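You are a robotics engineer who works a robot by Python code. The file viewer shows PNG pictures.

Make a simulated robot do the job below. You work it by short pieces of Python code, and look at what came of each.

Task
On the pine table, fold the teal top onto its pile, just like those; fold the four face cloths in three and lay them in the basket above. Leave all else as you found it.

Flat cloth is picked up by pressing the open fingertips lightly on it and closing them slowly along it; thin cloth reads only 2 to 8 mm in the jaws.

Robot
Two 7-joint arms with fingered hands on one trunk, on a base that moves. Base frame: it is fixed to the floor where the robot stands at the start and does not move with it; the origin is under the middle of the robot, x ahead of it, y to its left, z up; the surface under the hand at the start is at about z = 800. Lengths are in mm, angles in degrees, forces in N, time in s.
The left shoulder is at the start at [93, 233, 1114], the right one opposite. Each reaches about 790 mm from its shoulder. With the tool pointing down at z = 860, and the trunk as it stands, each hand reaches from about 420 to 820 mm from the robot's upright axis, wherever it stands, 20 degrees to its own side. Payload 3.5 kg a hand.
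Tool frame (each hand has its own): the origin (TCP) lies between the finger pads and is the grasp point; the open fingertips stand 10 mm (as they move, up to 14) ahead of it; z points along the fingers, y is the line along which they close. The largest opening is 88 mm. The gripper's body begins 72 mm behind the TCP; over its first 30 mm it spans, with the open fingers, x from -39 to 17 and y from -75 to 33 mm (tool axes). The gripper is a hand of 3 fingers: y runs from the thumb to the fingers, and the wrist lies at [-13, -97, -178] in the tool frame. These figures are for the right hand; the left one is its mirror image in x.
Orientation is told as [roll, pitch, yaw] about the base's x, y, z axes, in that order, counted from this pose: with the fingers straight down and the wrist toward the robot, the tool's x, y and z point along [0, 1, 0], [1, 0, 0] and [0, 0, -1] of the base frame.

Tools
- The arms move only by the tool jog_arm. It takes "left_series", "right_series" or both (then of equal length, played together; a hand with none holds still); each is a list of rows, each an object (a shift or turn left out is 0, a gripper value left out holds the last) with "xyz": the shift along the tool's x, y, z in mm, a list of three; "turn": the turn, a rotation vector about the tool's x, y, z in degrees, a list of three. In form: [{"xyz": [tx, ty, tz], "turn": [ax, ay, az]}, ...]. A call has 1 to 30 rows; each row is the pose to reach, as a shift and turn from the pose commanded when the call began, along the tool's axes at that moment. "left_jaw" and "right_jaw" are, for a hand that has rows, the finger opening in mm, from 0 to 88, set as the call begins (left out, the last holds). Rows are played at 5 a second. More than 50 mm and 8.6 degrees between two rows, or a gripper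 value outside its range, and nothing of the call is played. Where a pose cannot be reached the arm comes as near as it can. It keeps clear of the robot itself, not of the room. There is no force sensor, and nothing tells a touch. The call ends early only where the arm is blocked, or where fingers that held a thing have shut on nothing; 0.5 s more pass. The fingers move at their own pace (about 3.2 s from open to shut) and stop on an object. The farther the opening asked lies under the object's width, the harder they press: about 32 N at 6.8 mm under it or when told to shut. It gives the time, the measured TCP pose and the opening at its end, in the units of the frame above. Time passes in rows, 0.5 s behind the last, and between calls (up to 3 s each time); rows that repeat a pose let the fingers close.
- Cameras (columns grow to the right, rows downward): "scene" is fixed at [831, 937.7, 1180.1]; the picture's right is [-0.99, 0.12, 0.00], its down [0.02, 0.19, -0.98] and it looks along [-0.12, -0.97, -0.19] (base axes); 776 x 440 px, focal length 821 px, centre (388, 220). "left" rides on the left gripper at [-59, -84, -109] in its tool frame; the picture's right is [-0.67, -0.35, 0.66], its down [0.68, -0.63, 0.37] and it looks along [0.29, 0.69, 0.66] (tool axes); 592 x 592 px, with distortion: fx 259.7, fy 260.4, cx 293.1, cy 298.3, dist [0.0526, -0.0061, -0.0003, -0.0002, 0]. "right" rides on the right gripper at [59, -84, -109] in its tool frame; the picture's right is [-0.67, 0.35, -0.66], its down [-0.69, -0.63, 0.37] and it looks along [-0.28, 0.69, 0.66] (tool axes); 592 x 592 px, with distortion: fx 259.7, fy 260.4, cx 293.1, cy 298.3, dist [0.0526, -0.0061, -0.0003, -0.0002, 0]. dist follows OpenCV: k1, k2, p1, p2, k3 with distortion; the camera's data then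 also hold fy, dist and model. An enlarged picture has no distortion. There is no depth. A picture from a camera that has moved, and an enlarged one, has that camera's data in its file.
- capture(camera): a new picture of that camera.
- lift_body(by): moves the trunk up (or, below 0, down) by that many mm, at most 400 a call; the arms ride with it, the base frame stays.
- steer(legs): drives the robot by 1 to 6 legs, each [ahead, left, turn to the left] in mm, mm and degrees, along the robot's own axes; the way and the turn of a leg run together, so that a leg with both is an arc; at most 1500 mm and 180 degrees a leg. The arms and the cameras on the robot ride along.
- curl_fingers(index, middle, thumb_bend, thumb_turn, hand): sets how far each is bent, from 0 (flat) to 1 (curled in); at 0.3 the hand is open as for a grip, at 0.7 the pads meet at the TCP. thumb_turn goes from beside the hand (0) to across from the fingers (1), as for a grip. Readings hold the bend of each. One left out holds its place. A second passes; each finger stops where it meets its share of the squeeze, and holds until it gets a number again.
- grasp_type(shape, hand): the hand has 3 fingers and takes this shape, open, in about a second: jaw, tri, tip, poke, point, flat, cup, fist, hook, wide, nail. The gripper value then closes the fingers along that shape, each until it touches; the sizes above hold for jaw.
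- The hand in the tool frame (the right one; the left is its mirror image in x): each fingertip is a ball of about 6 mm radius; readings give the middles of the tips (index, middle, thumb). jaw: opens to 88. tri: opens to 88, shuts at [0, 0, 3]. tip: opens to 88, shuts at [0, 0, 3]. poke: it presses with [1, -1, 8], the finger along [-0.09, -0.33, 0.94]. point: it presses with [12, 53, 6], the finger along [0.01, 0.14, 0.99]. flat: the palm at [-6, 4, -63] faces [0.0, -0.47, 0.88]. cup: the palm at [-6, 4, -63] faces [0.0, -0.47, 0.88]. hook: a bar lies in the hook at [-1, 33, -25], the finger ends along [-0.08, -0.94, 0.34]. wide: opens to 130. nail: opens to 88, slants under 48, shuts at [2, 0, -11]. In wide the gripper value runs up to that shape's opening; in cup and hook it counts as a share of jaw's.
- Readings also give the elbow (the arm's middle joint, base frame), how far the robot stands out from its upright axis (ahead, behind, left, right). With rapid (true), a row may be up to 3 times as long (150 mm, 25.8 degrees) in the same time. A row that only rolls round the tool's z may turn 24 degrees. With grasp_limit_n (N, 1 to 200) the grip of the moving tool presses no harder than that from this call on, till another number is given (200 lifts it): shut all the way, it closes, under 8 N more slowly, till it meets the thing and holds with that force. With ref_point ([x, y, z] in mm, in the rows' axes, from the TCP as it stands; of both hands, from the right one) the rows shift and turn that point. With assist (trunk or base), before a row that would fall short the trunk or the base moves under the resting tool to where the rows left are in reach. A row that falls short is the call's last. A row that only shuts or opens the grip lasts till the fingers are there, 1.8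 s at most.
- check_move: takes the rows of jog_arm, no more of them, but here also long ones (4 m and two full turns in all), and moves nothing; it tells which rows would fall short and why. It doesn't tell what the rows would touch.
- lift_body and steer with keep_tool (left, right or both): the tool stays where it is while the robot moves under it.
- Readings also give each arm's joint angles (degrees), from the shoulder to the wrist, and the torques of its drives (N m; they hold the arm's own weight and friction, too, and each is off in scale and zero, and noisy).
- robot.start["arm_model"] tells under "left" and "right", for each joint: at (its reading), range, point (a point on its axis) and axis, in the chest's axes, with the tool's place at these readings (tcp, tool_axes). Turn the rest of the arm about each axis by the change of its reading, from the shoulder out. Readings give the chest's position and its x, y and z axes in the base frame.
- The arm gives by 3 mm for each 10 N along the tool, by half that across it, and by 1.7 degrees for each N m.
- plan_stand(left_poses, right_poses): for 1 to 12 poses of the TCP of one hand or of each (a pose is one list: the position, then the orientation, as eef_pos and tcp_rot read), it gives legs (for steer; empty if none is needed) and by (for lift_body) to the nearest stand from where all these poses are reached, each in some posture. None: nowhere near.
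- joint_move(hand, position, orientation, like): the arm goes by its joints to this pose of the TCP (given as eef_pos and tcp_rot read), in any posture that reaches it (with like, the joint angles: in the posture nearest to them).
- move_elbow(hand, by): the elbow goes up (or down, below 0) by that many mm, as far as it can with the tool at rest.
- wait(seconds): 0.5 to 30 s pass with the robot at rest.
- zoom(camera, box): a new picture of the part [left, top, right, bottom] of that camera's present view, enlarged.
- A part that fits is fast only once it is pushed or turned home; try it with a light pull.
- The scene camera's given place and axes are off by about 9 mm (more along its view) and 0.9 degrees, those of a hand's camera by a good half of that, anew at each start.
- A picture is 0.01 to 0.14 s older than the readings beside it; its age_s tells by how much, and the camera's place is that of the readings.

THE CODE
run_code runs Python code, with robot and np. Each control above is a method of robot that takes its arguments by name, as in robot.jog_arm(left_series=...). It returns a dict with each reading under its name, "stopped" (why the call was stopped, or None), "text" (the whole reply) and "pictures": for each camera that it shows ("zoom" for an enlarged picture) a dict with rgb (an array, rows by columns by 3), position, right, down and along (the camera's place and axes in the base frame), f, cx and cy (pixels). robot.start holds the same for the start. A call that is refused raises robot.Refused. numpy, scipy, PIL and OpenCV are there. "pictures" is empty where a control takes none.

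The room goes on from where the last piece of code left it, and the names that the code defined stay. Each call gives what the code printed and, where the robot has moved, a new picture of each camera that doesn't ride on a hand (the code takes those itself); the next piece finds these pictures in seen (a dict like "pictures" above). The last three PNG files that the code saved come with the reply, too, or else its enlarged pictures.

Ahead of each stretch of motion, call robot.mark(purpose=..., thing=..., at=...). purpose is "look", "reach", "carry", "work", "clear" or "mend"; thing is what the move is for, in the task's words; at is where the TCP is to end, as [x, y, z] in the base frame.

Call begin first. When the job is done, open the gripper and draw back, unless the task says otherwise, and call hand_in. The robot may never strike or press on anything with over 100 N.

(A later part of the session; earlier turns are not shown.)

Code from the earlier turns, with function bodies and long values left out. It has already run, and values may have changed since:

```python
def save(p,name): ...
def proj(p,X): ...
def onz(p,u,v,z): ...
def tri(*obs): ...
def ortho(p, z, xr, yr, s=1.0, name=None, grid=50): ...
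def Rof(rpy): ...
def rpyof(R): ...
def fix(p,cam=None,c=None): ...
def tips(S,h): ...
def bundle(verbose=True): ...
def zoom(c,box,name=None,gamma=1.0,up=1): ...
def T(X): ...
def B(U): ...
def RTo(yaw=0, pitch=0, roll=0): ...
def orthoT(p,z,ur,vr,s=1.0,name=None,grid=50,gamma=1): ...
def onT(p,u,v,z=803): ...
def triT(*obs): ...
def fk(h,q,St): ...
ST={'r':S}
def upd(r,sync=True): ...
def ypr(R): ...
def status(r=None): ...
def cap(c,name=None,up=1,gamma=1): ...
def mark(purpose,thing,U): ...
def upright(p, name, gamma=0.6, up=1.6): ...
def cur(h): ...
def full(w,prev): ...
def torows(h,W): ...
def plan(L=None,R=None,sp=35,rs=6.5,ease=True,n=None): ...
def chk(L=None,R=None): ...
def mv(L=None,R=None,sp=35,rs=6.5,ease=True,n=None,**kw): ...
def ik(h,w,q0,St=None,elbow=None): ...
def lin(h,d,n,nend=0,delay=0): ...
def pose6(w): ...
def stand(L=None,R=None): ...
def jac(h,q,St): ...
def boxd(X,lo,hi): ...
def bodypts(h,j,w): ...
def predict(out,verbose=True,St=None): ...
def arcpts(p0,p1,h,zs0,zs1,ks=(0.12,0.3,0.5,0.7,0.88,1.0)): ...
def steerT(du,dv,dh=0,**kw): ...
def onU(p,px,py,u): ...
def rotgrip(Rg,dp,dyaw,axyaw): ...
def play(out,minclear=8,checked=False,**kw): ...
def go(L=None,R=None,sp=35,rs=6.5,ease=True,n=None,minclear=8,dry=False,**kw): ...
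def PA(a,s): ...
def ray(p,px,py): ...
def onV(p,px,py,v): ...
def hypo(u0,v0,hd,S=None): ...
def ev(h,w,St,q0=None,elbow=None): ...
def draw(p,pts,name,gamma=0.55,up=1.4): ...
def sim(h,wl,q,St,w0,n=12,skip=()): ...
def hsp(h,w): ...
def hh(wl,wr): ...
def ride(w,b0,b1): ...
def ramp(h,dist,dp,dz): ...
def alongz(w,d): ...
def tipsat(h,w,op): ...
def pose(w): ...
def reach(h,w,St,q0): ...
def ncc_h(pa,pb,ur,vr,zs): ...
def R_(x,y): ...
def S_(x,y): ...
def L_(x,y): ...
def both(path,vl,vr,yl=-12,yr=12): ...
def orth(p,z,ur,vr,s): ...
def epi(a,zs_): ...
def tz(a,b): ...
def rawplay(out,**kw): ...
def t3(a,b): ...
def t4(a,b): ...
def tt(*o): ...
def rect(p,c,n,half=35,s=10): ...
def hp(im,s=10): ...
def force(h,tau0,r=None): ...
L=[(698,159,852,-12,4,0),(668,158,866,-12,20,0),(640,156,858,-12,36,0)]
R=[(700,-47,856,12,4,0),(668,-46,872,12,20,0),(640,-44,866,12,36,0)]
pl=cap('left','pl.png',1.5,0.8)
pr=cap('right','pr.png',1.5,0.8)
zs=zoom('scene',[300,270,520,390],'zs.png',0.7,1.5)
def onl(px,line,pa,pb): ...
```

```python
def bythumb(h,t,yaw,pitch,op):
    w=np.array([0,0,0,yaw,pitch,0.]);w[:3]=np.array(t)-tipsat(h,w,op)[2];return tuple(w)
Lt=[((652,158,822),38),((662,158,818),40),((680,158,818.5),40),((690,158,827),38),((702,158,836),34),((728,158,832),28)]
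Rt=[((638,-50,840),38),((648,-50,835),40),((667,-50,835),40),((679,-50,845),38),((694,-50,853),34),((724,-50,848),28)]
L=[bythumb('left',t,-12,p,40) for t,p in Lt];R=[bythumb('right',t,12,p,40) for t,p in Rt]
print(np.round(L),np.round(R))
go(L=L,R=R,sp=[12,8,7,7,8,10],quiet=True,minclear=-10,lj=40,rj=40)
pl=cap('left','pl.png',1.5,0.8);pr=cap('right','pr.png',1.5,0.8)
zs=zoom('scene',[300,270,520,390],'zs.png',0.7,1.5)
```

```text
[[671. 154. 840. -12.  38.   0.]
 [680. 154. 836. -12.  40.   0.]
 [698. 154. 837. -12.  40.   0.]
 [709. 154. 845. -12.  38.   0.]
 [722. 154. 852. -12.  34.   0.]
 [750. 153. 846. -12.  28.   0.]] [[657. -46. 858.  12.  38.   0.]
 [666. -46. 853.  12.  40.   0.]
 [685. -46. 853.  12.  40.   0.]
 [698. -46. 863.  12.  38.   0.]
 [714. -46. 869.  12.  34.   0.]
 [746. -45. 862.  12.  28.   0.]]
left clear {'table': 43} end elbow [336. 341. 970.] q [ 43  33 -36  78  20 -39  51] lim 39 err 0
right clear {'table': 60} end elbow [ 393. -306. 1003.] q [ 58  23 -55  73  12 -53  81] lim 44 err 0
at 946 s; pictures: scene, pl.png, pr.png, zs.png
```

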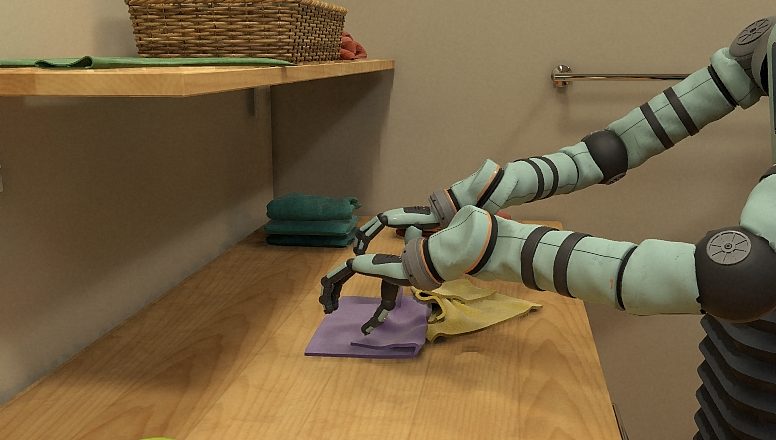

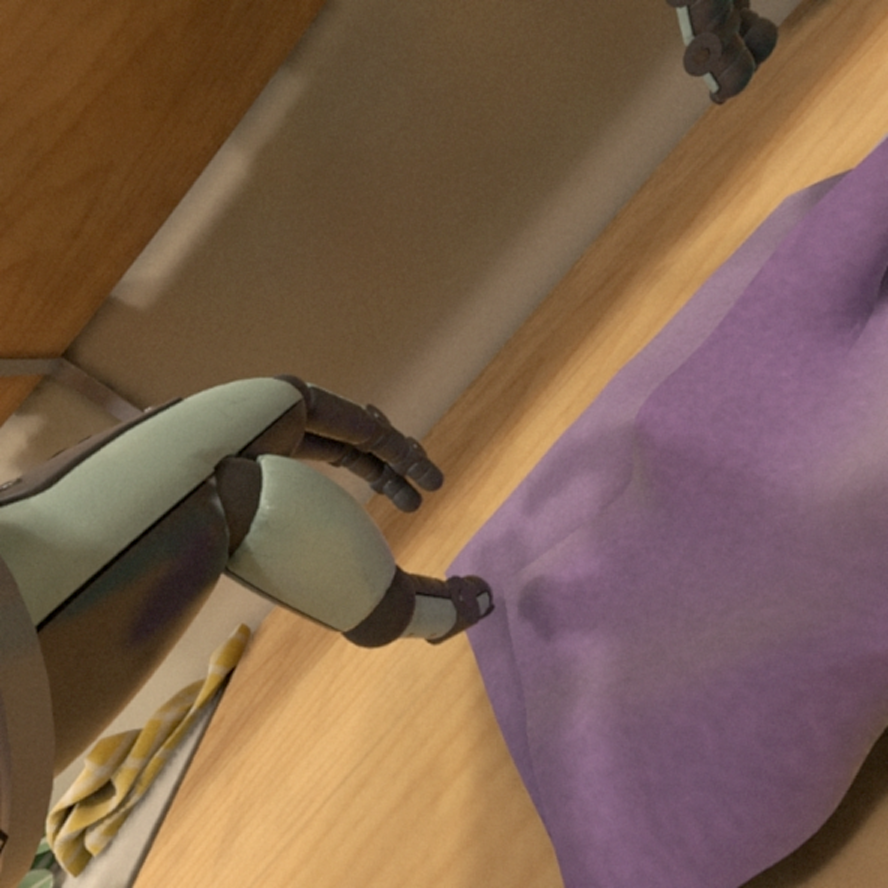

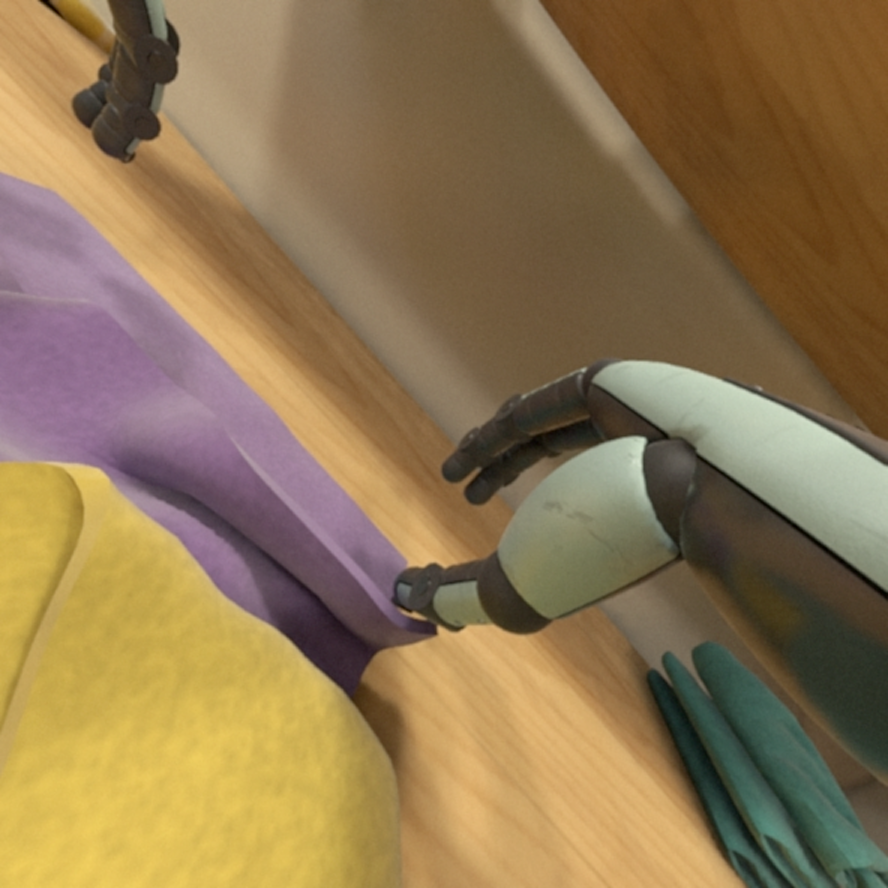

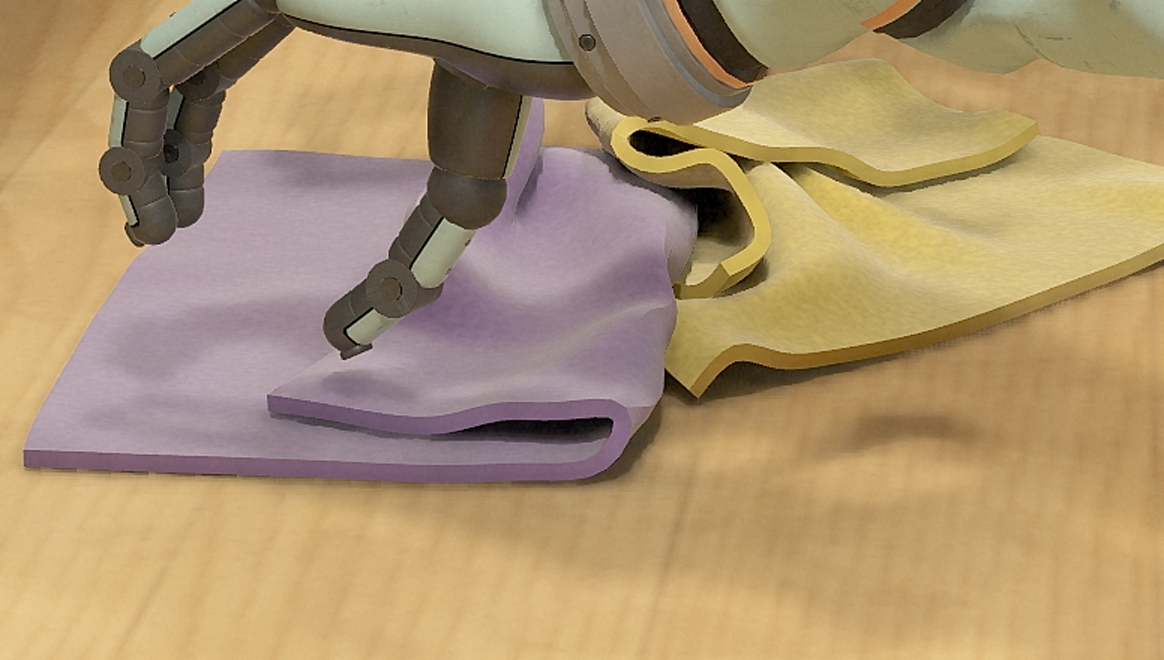

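```python
zb=zoom('right',[130,270,340,480],'zb.png',0.8,1.4)
za=zoom('left',[400,50,592,300],'za.png',0.8,1.4)
zs=zoom('scene',[370,270,450,330],'zs.png',0.7,1.5)
print([np.round(T(t),1) for t in tips(ST['r'],'right')])
```

```text
[array([768.5, -35.2, 871.3]), array([771.4, -48.2, 871.1]), array([725.5, -49.4, 845.9])]
at 946 s; pictures: zb.png, za.png, zs.png
```

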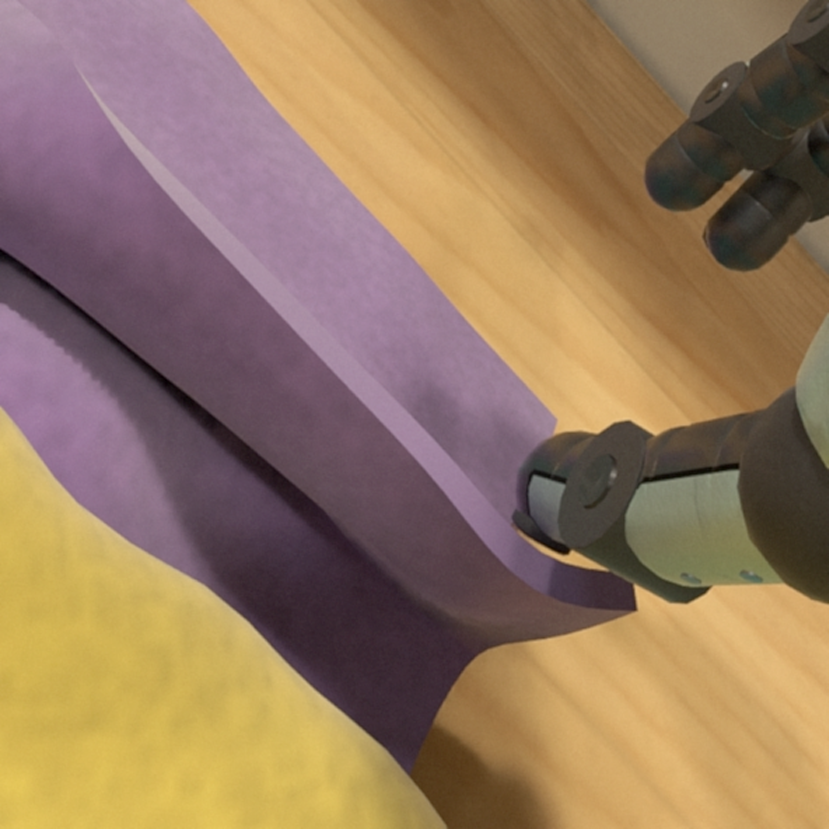

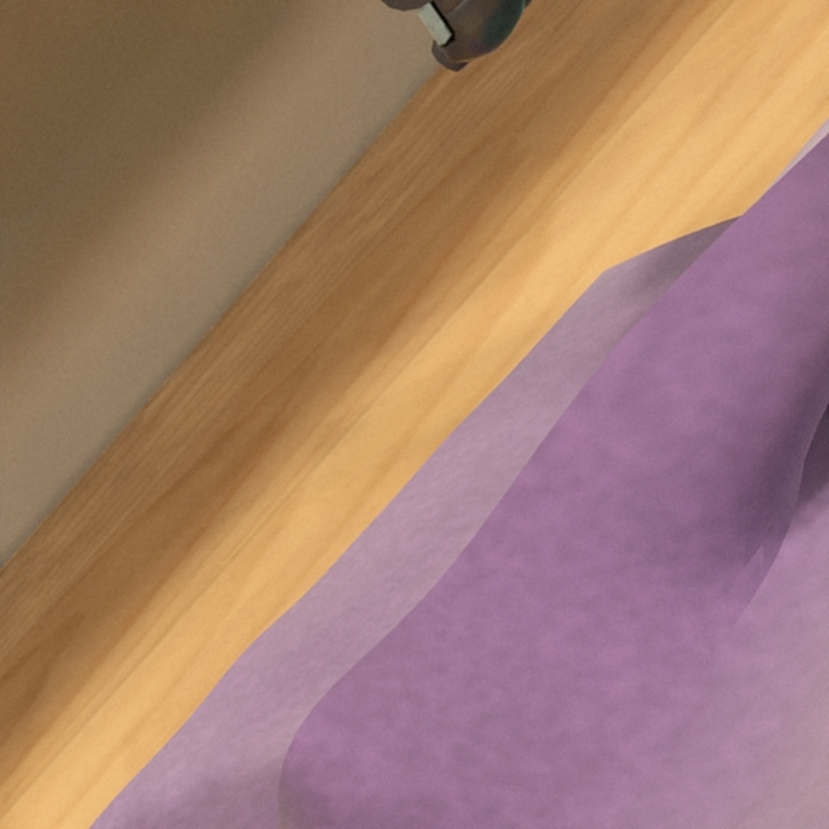

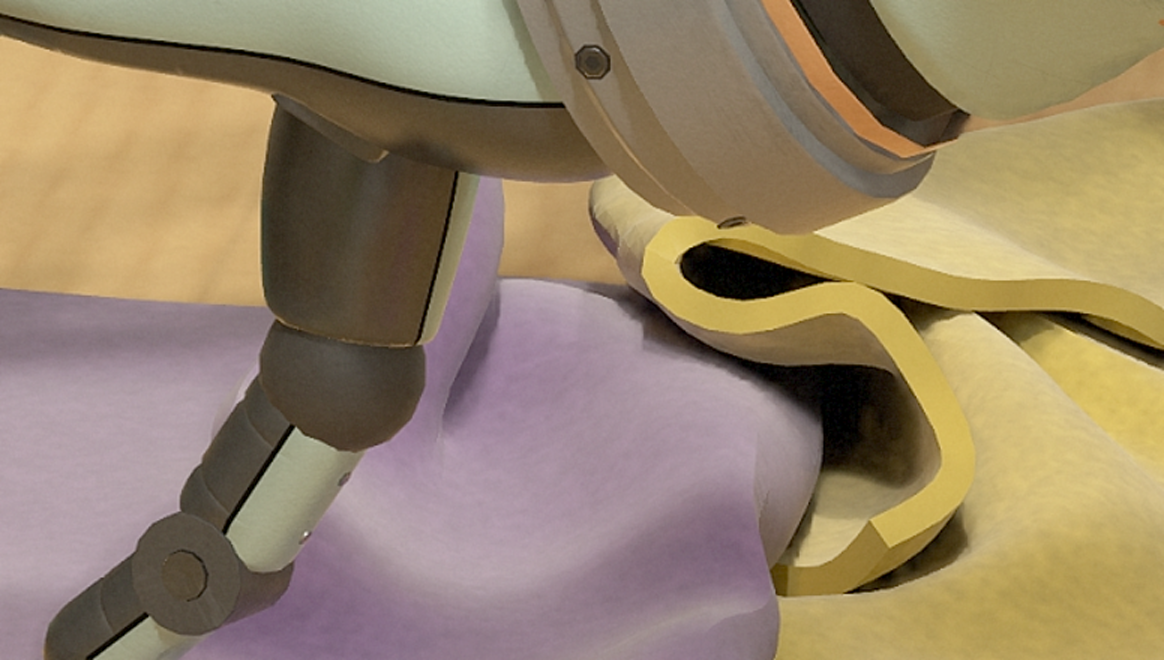

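```python
Rt=[((722,-50,862),24),((692,-46,860),18),((691,-44,831),14)]
R=[bythumb('right',t,12,p,40) for t,p in Rt]
L=[(745,156,865,-12,22,0),(715,160,885,-13,14,0),(685,165,895,-14,6,0)]
go(L=L,R=R,sp=14,quiet=True,minclear=-10)
zb=zoom('right',[130,230,380,480],'zb.png',0.8,1.4)
pl=cap('left','pl.png',1.5,0.8)
zs=zoom('scene',[300,260,520,380],'zs.png',0.7,1.5)
```

```text
left clear {'table': 97} end elbow [ 353.  382. 1024.] q [ 50  44 -38  93  59 -74  54] lim 51 err 0
right clear {'table': 90} end elbow [ 398. -298. 1009.] q [ 60  22 -55  73  32 -64  73] lim 44 err 0
at 949 s; pictures: scene, zb.png, pl.png, zs.png
```

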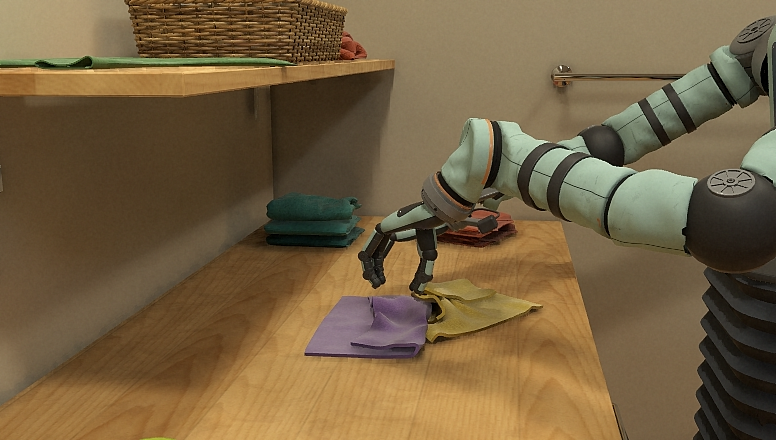

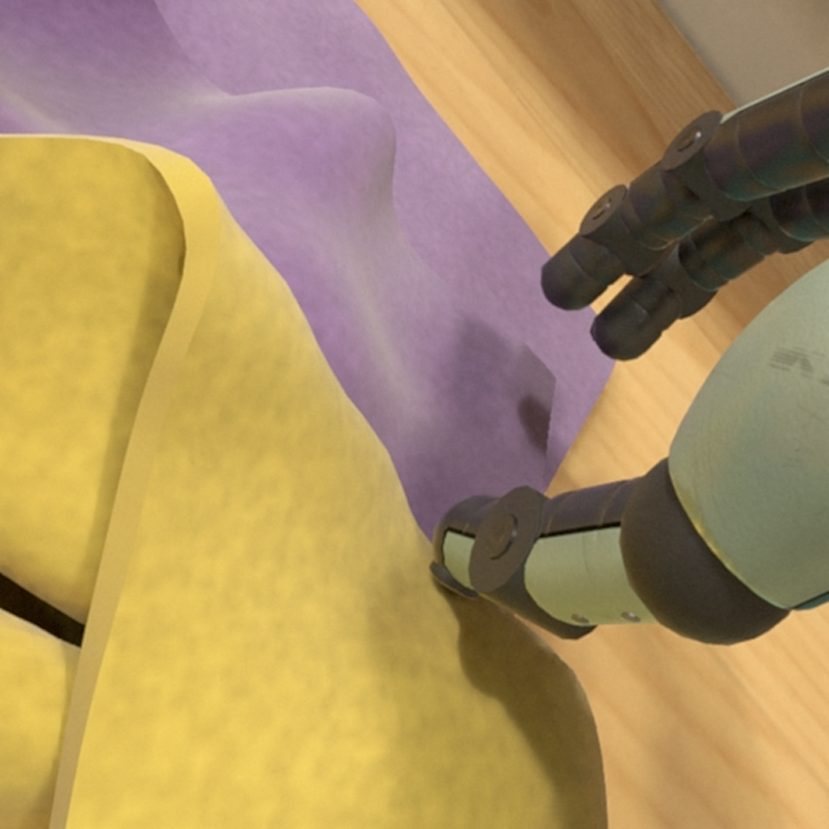

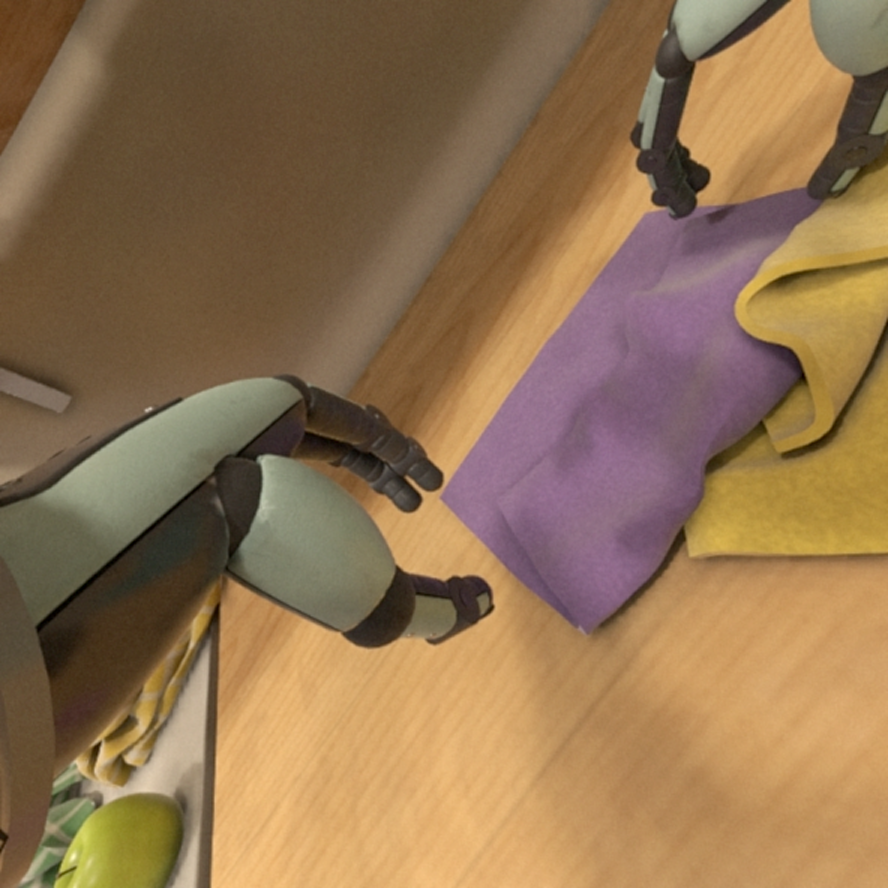

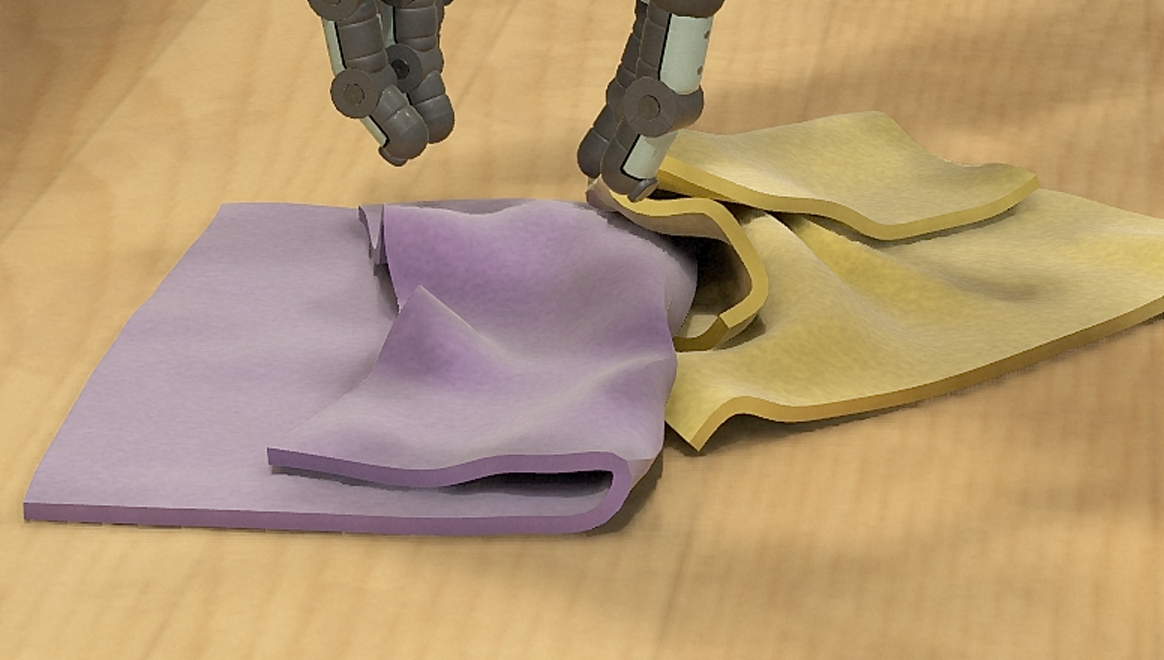

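```python
mark('reach','yellow face cloth: near corners',[540,-90,900])
go(L=[(678,160,897,-15,4,0),(668,150,900,-16,2,0)],R=[(706,-48,870,13,9,0),(668,-85,900,16,2,0)],sp=20,quiet=True)
steerT(-125,-10,0)
pl=cap('left','pl.png',1.5,0.8);pr=cap('right','pr.png',1.5,0.8)
zs=zoom('scene',[300,240,620,400],'zs.png',0.7,1.5)
```

```text
left clear {} end elbow [ 360.  380. 1034.] q [ 53  45 -40  95  65 -80  56] lim 49 err 0
right clear {'table': 103} end elbow [ 402. -354. 1041.] q [ 62  34 -50  90  60 -84  69] lim 46 err 0
t 952.1 stopped None base [-47.3 -28.2] 0.3 chest [ -37.3  -30.8 1167.2] bow 7.0 travel [-244.0, 211.0] out [640.0, 250.0, 480.0, 410.0]
  left [540.1 140.8 900.6] [-15.9   1.9  -0. ] w 40.3 elbow [ 230.7  371.5 1036. ] q [ 52  45 -40  96  65 -80  56]
  right [540.3 -94.3 900.9] [16.   1.8 -0.1] w 36.5 elbow [ 274.5 -365.8 1043. ] q [ 62  34 -50  91  61 -84  70]
at 952 s; pictures: scene, pl.png, pr.png, zs.png
```

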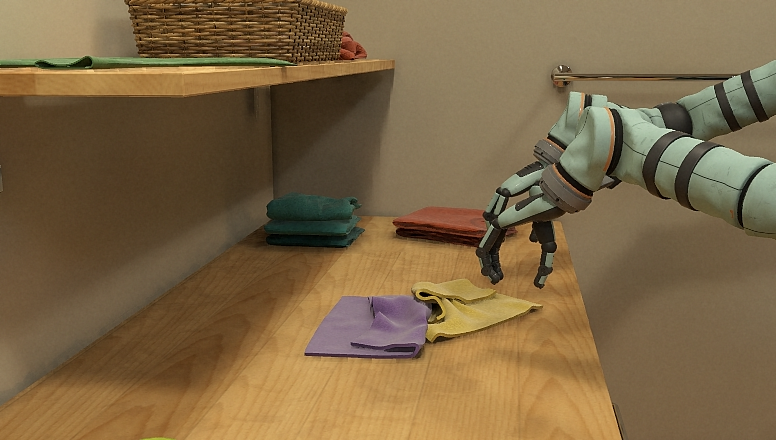

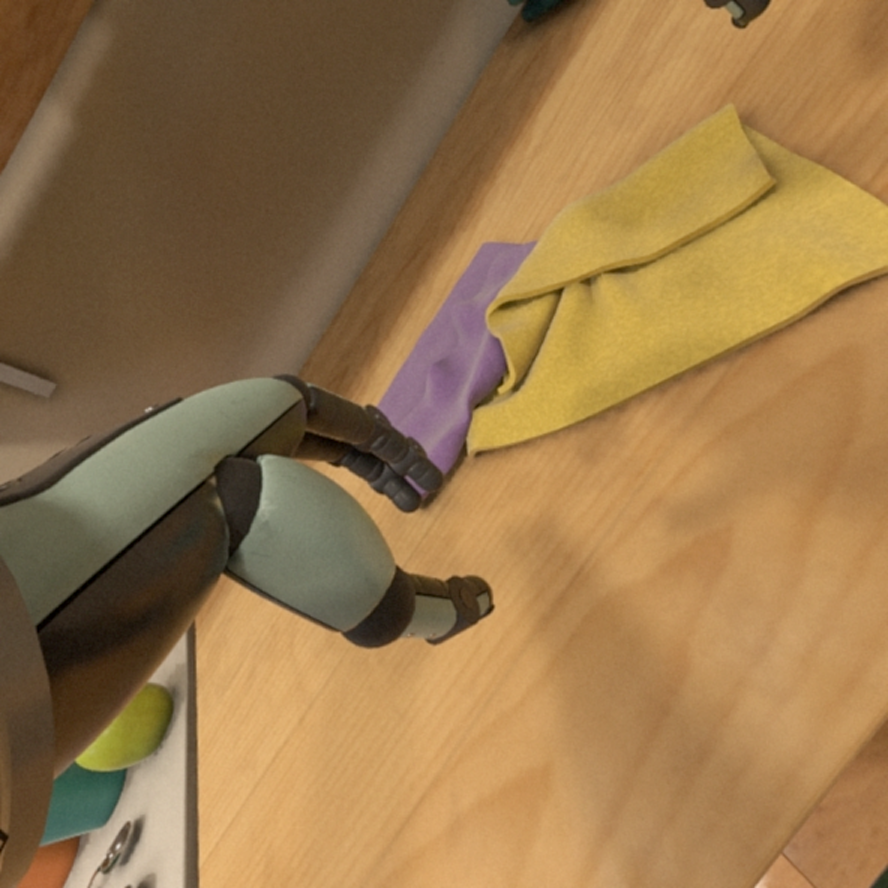

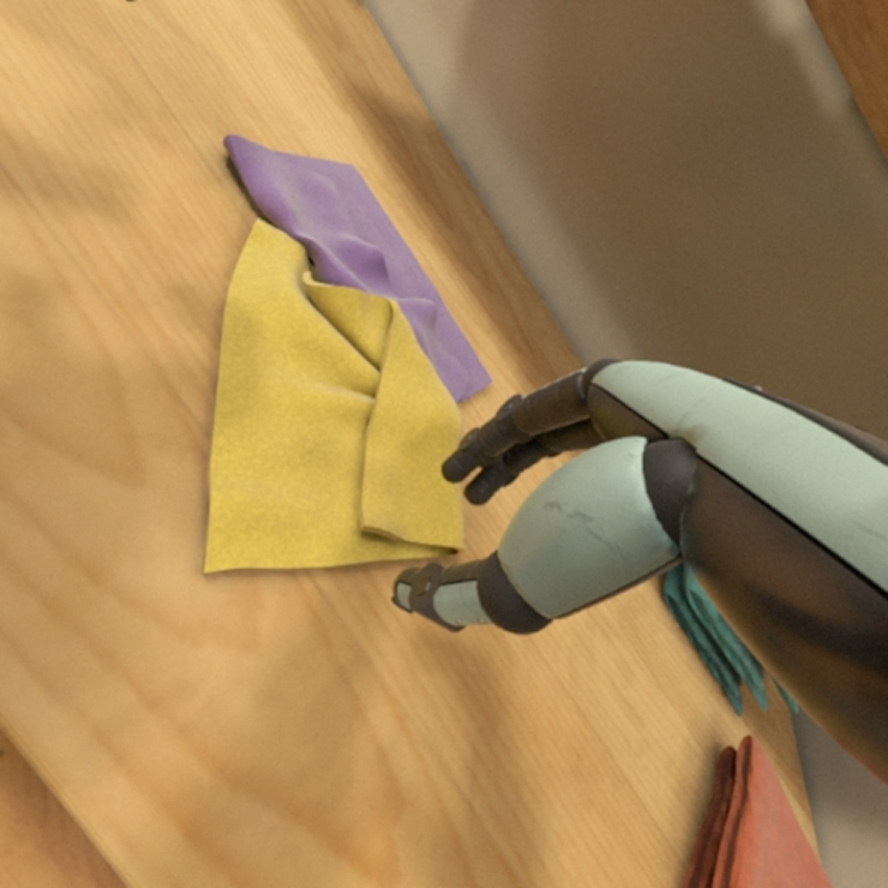

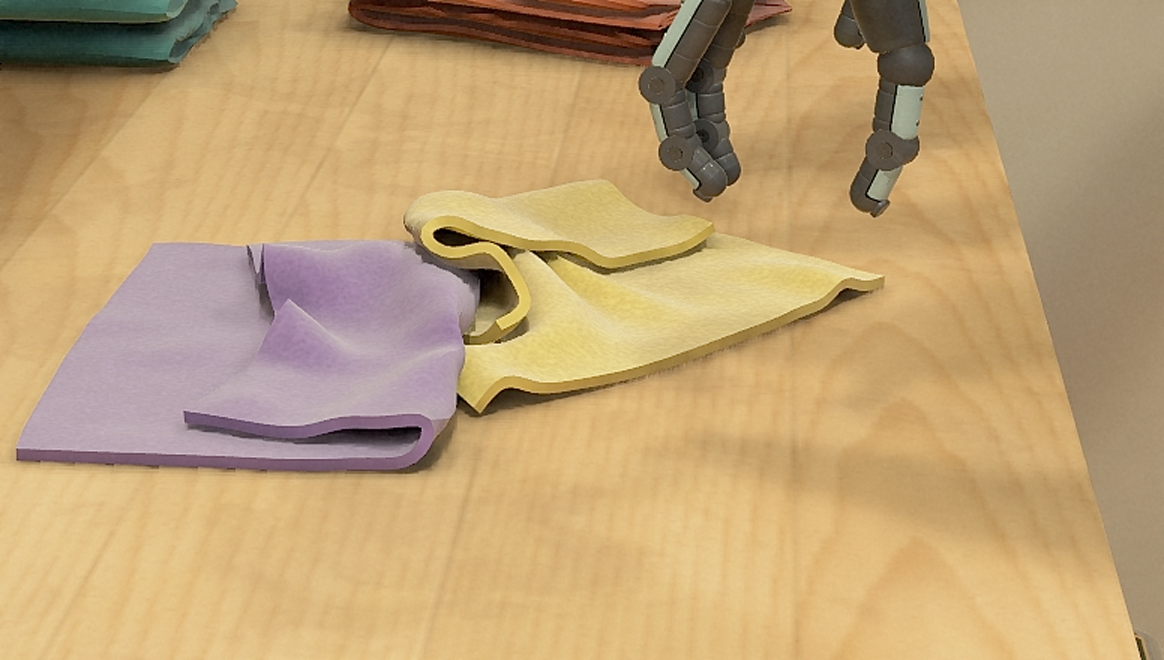

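```python
print('Y4',tt((pr,205,571),(zs,884,278)))
print('Y1',tt((pr,362,527),(pl,775,183),(zs,712,225)))
print('crease end',tt((pr,461,549),(pl,733,105),(zs,605,182)))
print('Y3',tt((pl,470,452),(zs,481,405),(pr,257,219)))
print('Y2',tt((pl,502,396),(zs,500,322),(pr,306,275)))
print('P4',tt((pr,353,165),(zs,17,449)),'P1',tt((pr,491,381),(pl,484,242),(zs,154,243)))
orthoT(pr,808,(400,860),(-200,260),2,'o2.png',gamma=0.8)
zs=zoom('scene',[400,275,480,345],'zs.png',0.7,1.5)
```

```text
Y4 (array([496.8, -60.3, 804.9]), array([1., 1.]))
Y1 (array([566.3, -88.5, 814.8]), array([0.9, 1.9, 1. ]))
crease end (array([ 615.9, -141.8,  818.1]), array([1.7, 0.7, 1.3]))
Y3 (array([645.5, 115.8, 806.1]), array([1.5, 1.5, 0.7]))
Y2 (array([642.2,  67.1, 818. ]), array([2.6, 2. , 1.6]))
P4 (array([799.8, 182.4, 803.9]), array([0., 0.])) P1 (array([801.6, -62.8, 804.4]), array([1. , 1.1, 0.4]))
at 952 s; pictures: o2.png, zs.png
```

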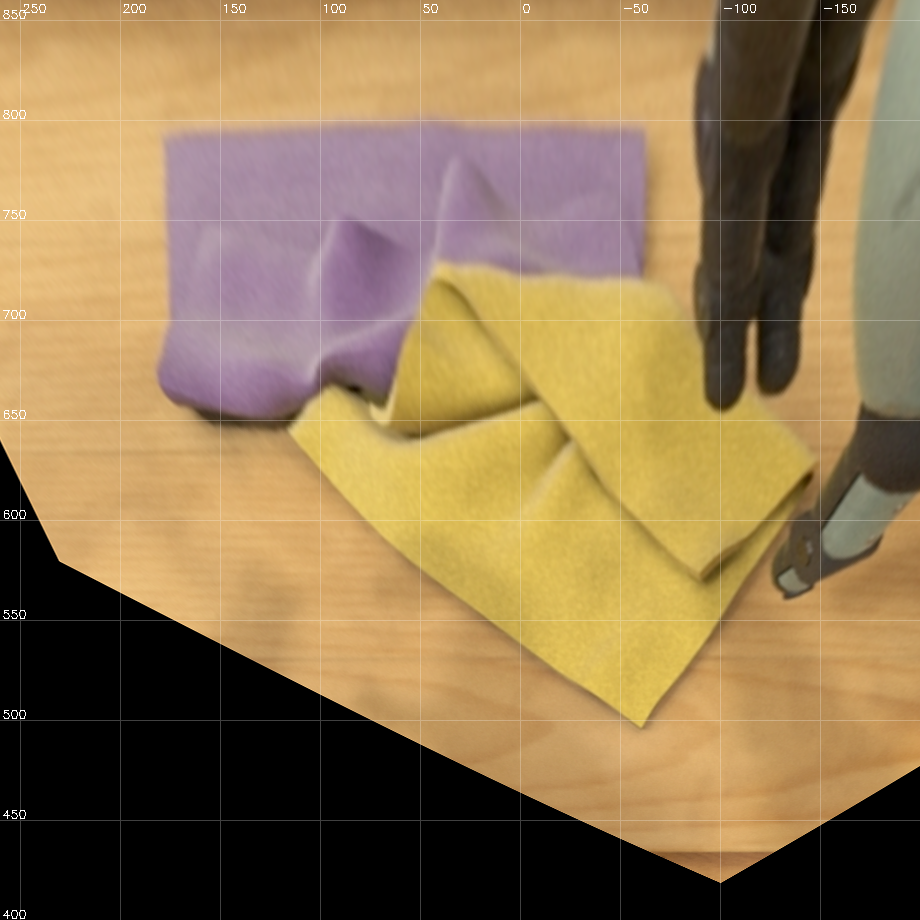

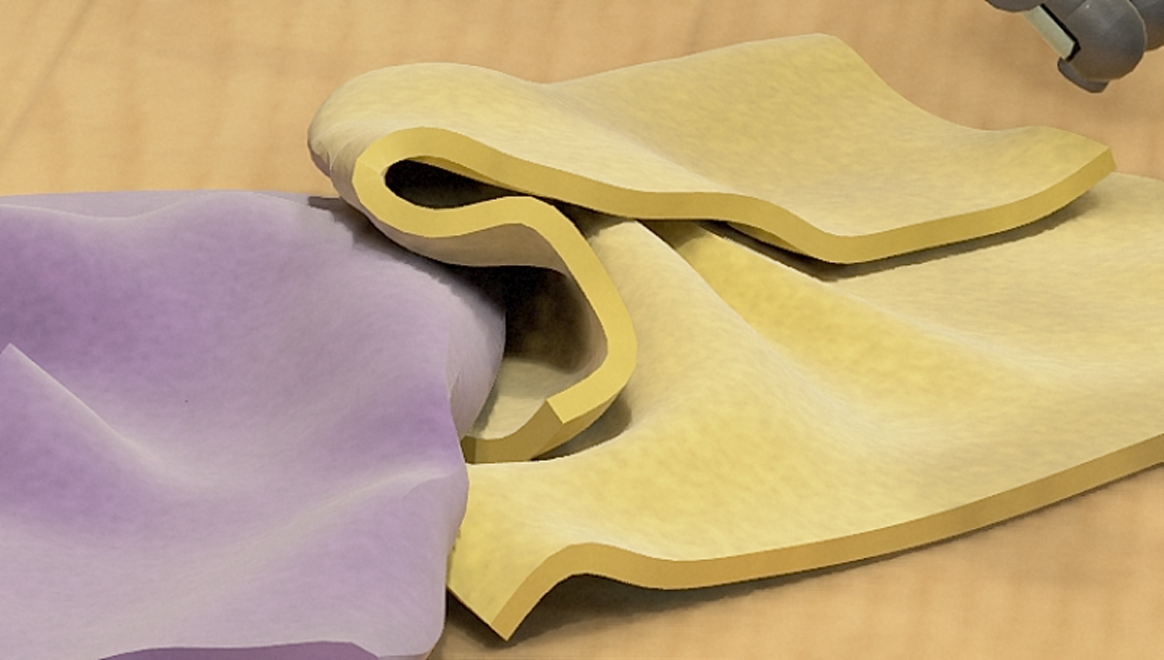

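```python
mark('work','yellow face cloth: slide its near hem to the table edge',[443,93,811])
L=[(540,60,890,-5,2,0),(541,-35,850,10,2,0),(541,-53,811.3,14,2,0)]
R=[(520,-170,905,20,2,0),(500,-260,905,24,2,0),(495,-285,905,25,2,0)]
print([hh(a,b) for a,b in zip(L,R)])
go(L=L,R=R,sp=[30,28,14],quiet=True,lj=0,minclear=-10)
L=[(505,-28,811.3,3,2,0),(472,8,811.3,-10,2,0),(451,50,811.3,-24,2,0),(444,93,811.3,-36,2,0)]
R=[(490,-265,905,25,2,0),(485,-240,905,25,2,0),(480,-215,905,25,2,0),(475,-190,905,25,2,0)]
go(L=L,R=R,sp=17,quiet=True,minclear=-10)
status()
pl=cap('left','pl.png',1.5,0.8);pr=cap('right','pr.png',1.5,0.8)
zs=zoom('scene',[300,240,640,410],'zs.png',0.7,1.5)
```

```text
[(116, 17, 17, 'shelf', 308), (114, 17, 3, 'shelf', 330), (114, 17, 2, 'shelf', 337)]
left clear {'table': 57} end elbow [ 266.  164. 1006.] q [ 63   6 -54  61  39 -94 104] lim 28 err 0
right clear {'rail': 65} end elbow [ 174. -509. 1078.] q [ 45  65 -40 104  78 -64  38] lim 40 err 0
left clear {'table': 57} end elbow [ 206.  396. 1032.] q [ 49  51 -60 105  56 -57  48] lim 31 err 0
right clear {'rail': 67} end elbow [ 210. -470. 1053.] q [ 50  54 -45 110  68 -76  57] lim 33 err 0
t 958.4 stopped None base [-47.  -28.2] 0.3 chest [ -37.9  -31.7 1168. ] bow 6.9 travel [-244.0, 211.0] out [580.0, 250.0, 500.0, 510.0]
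  left [444.7  91.9 812.7] [-35.9   2.2  -0.2] w 0.0 elbow [ 203.9  397.4 1031. ] q [ 48  51 -59 106  56 -58  48]
  right [ 475.1 -189.7  904.8] [24.9  2.   0.3] w 36.5 elbow [ 209.7 -470.5 1054. ] q [ 50  54 -45 111  68 -76  58]
at 958 s; pictures: scene, pl.png, pr.png, zs.png
```

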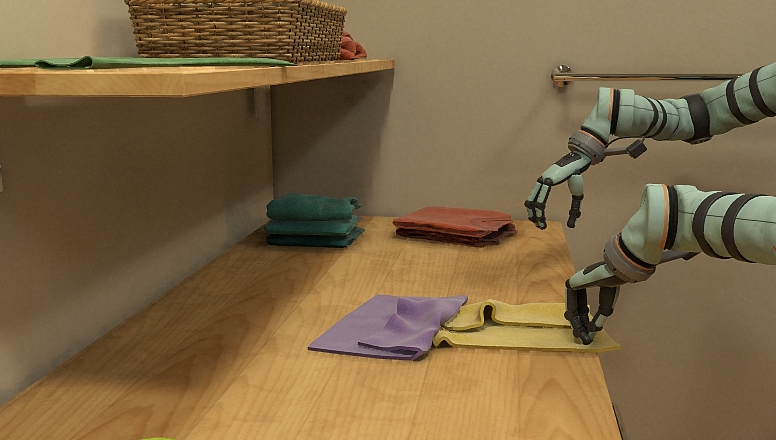

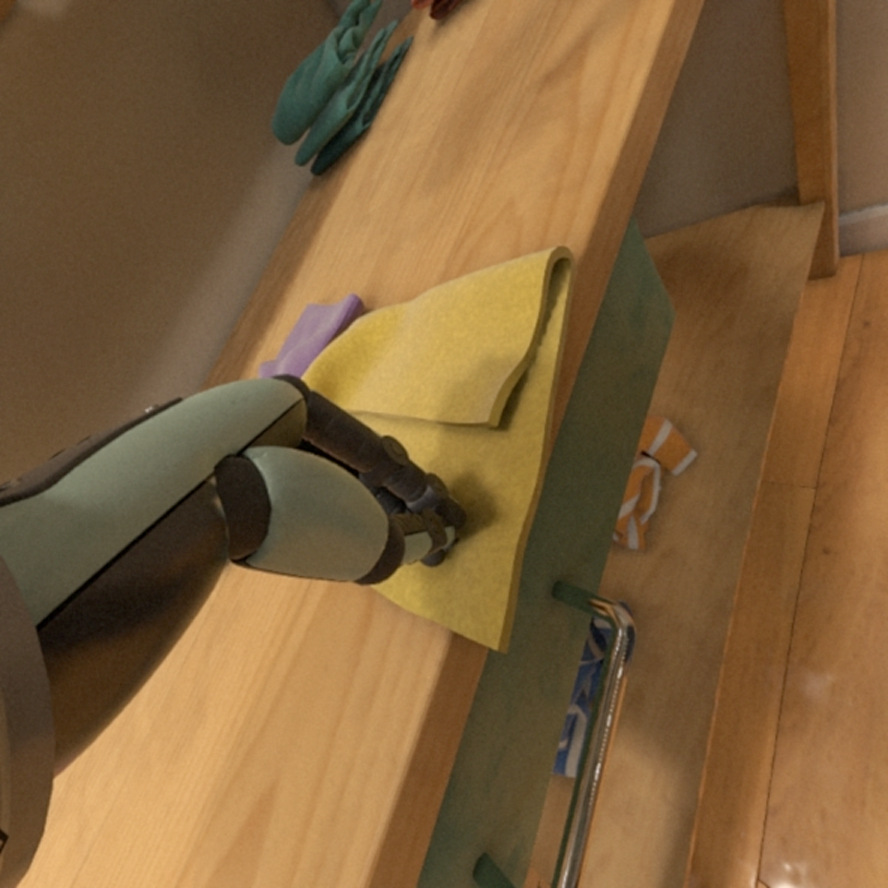

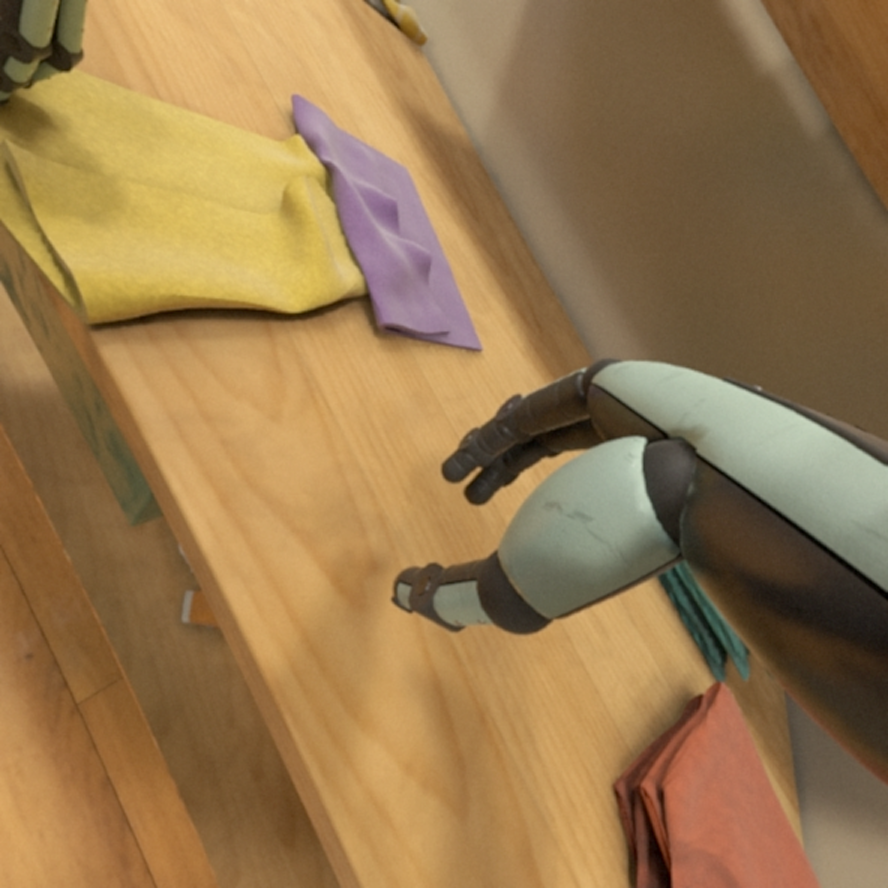

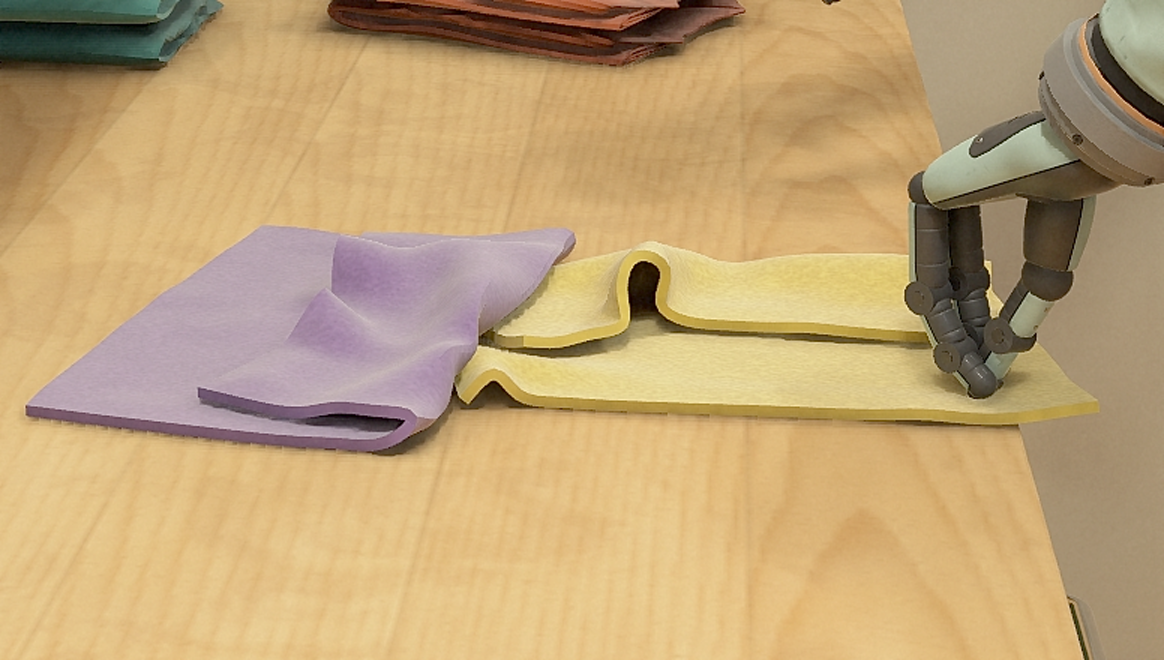

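```python
print('Y4',tt((pl,503,652),(zs,1098,405)))
print('Y1',tt((pl,494,420),(pr,4,145)),[np.round(onT(pl,494/1.5,418/1.5,z)) for z in (810,814,818)])
print('crease end',tt((pl,565,248),(pr,88,322)))
print('Y2',tt((zs,522,340),(pr,305,177)),[np.round(onT(zs,522/1.5,338/1.5,z)) for z in (810,814,818)])
print('flap edge',[np.round(onT(zs,x/1.5,y/1.5,809)) for x,y in [(700,320),(800,325),(920,335)]],[np.round(onT(pl,x/1.5,y/1.5,809)) for x,y in [(350,413),(420,420)]])
print('P4',tt((pr,405,166),(zs,27,405)),'P1',tt((pr,481,348),(zs,263,227)))
za=zoom('left',[270,150,420,330],'za.png',0.8,1.4)
```

```text
Y4 (array([404.8, 118.6, 810.5]), array([0.8, 0.8]))
Y1 (array([434.9,  46.2, 814.2]), array([0.1, 0.1])) [array([439.,  44., 810.]), array([436.,  45., 814.]), array([432.,  47., 818.])]
crease end (array([433.4, -38.1, 809.1]), array([1.3, 1.3]))
Y2 (array([618. ,  89.6, 812.2]), array([3.3, 3.3])) [array([621.,  74., 810.]), array([621.,  86., 814.]), array([620.,  97., 818.])]
flap edge [array([552.,  38., 809.]), array([512.,  38., 809.]), array([465.,  43., 809.])] [array([559.,  44., 809.]), array([487.,  46., 809.])]
P4 (array([799.8, 164.4, 804.4]), array([0.7, 0.7])) P1 (array([750.2, -77.1, 804.3]), array([0., 0.]))
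at 958 s; pictures: za.png
```

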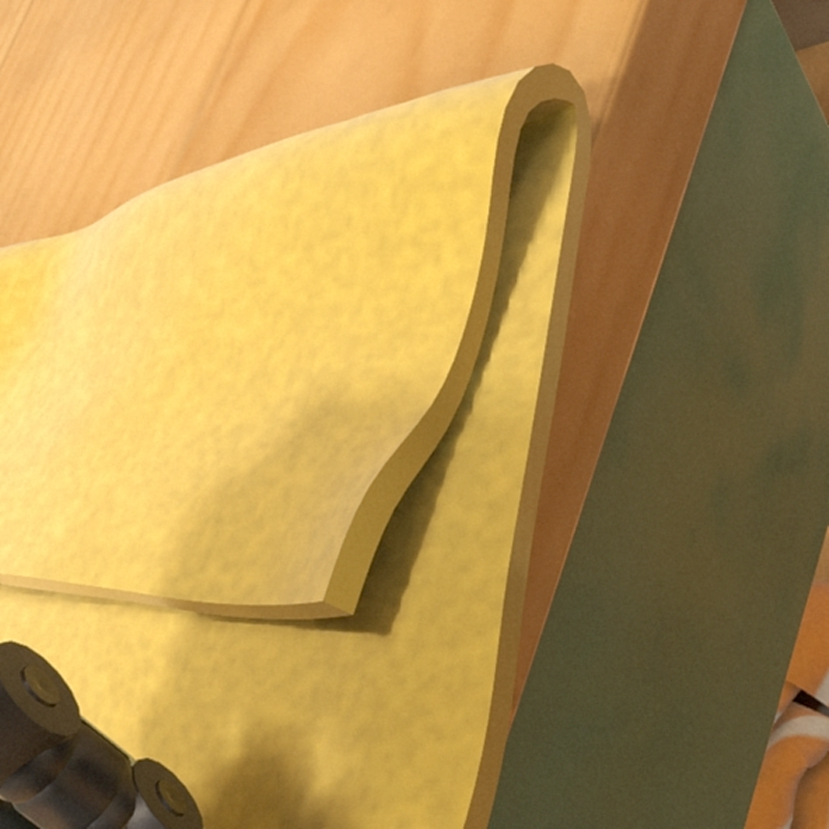

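```python
mark('work','yellow face cloth: turn its old flap open',[460,25,826])
print([np.round(onU(za,x/1.4,y/1.4,435),1) for x,y in [(548,66),(515,130),(500,200),(480,320),(440,410),(370,520),(340,605)]])
print([np.round(onT(za,x/1.4,y/1.4,804.3),1) for x,y in [(574,130),(565,250),(540,400),(505,600)]])
Lt=[((420,85,840),-34,14),((400,30,835),-28,34),((408,-12,816),-24,44),((424,-20,812.3),-24,44),((444,-23,812.3),-24,44)]
L=[bythumb('left',t,y,p,28) for t,y,p in Lt]
L=[(444,92,828,-36,4,0)]+L[1:]
print(np.round(L),[hh(a,cur('right')) for a in L])
go(L=L,sp=[12,22,16,8,6],quiet=True,lj=28,minclear=0)
print([np.round(T(t),1) for t in tips(ST['r'],'left')])
pl=cap('left','pl.png',1.5,0.8);pr=cap('right','pr.png',1.5,0.8)
```

```text
[array([435. , -37.1, 811.6]), array([435. , -24.7, 813.6]), array([435. , -14.7, 811.7]), array([435. ,   1.4, 807.4]), array([435. ,  16.4, 808.9]), array([435. ,  35.7, 814.4]), array([435. ,  47.6, 814.3])]
[array([433. , -31.7, 804.3]), array([427.6, -10.6, 804.3]), array([423.6,  13. , 804.3]), array([419.1,  41.3, 804.3])]
[[444.  92. 828. -36.   4.   0.]
 [414.  23. 848. -28.  34.   0.]
 [420. -17. 831. -24.  44.   0.]
 [436. -25. 828. -24.  44.   0.]
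 [456. -28. 828. -24.  44.   0.]] [(237, 3, 2, 'shelf', 354), (193, 2, 1, 'shelf', 354), (162, 2, 0, 'shelf', 354), (149, 2, 0, 'shelf', 354), (141, 2, 0, 'shelf', 354)]
left clear {'table': 62} end elbow [ 97. 279. 885.] q [ 20  19 -44 100 -30 -36  71] lim 25 err 0
[array([469.1, -39.9, 839.4]), array([475.6, -26.9, 839. ]), array([444.2, -23.2, 812. ])]
at 963 s; pictures: scene, pl.png, pr.png
```

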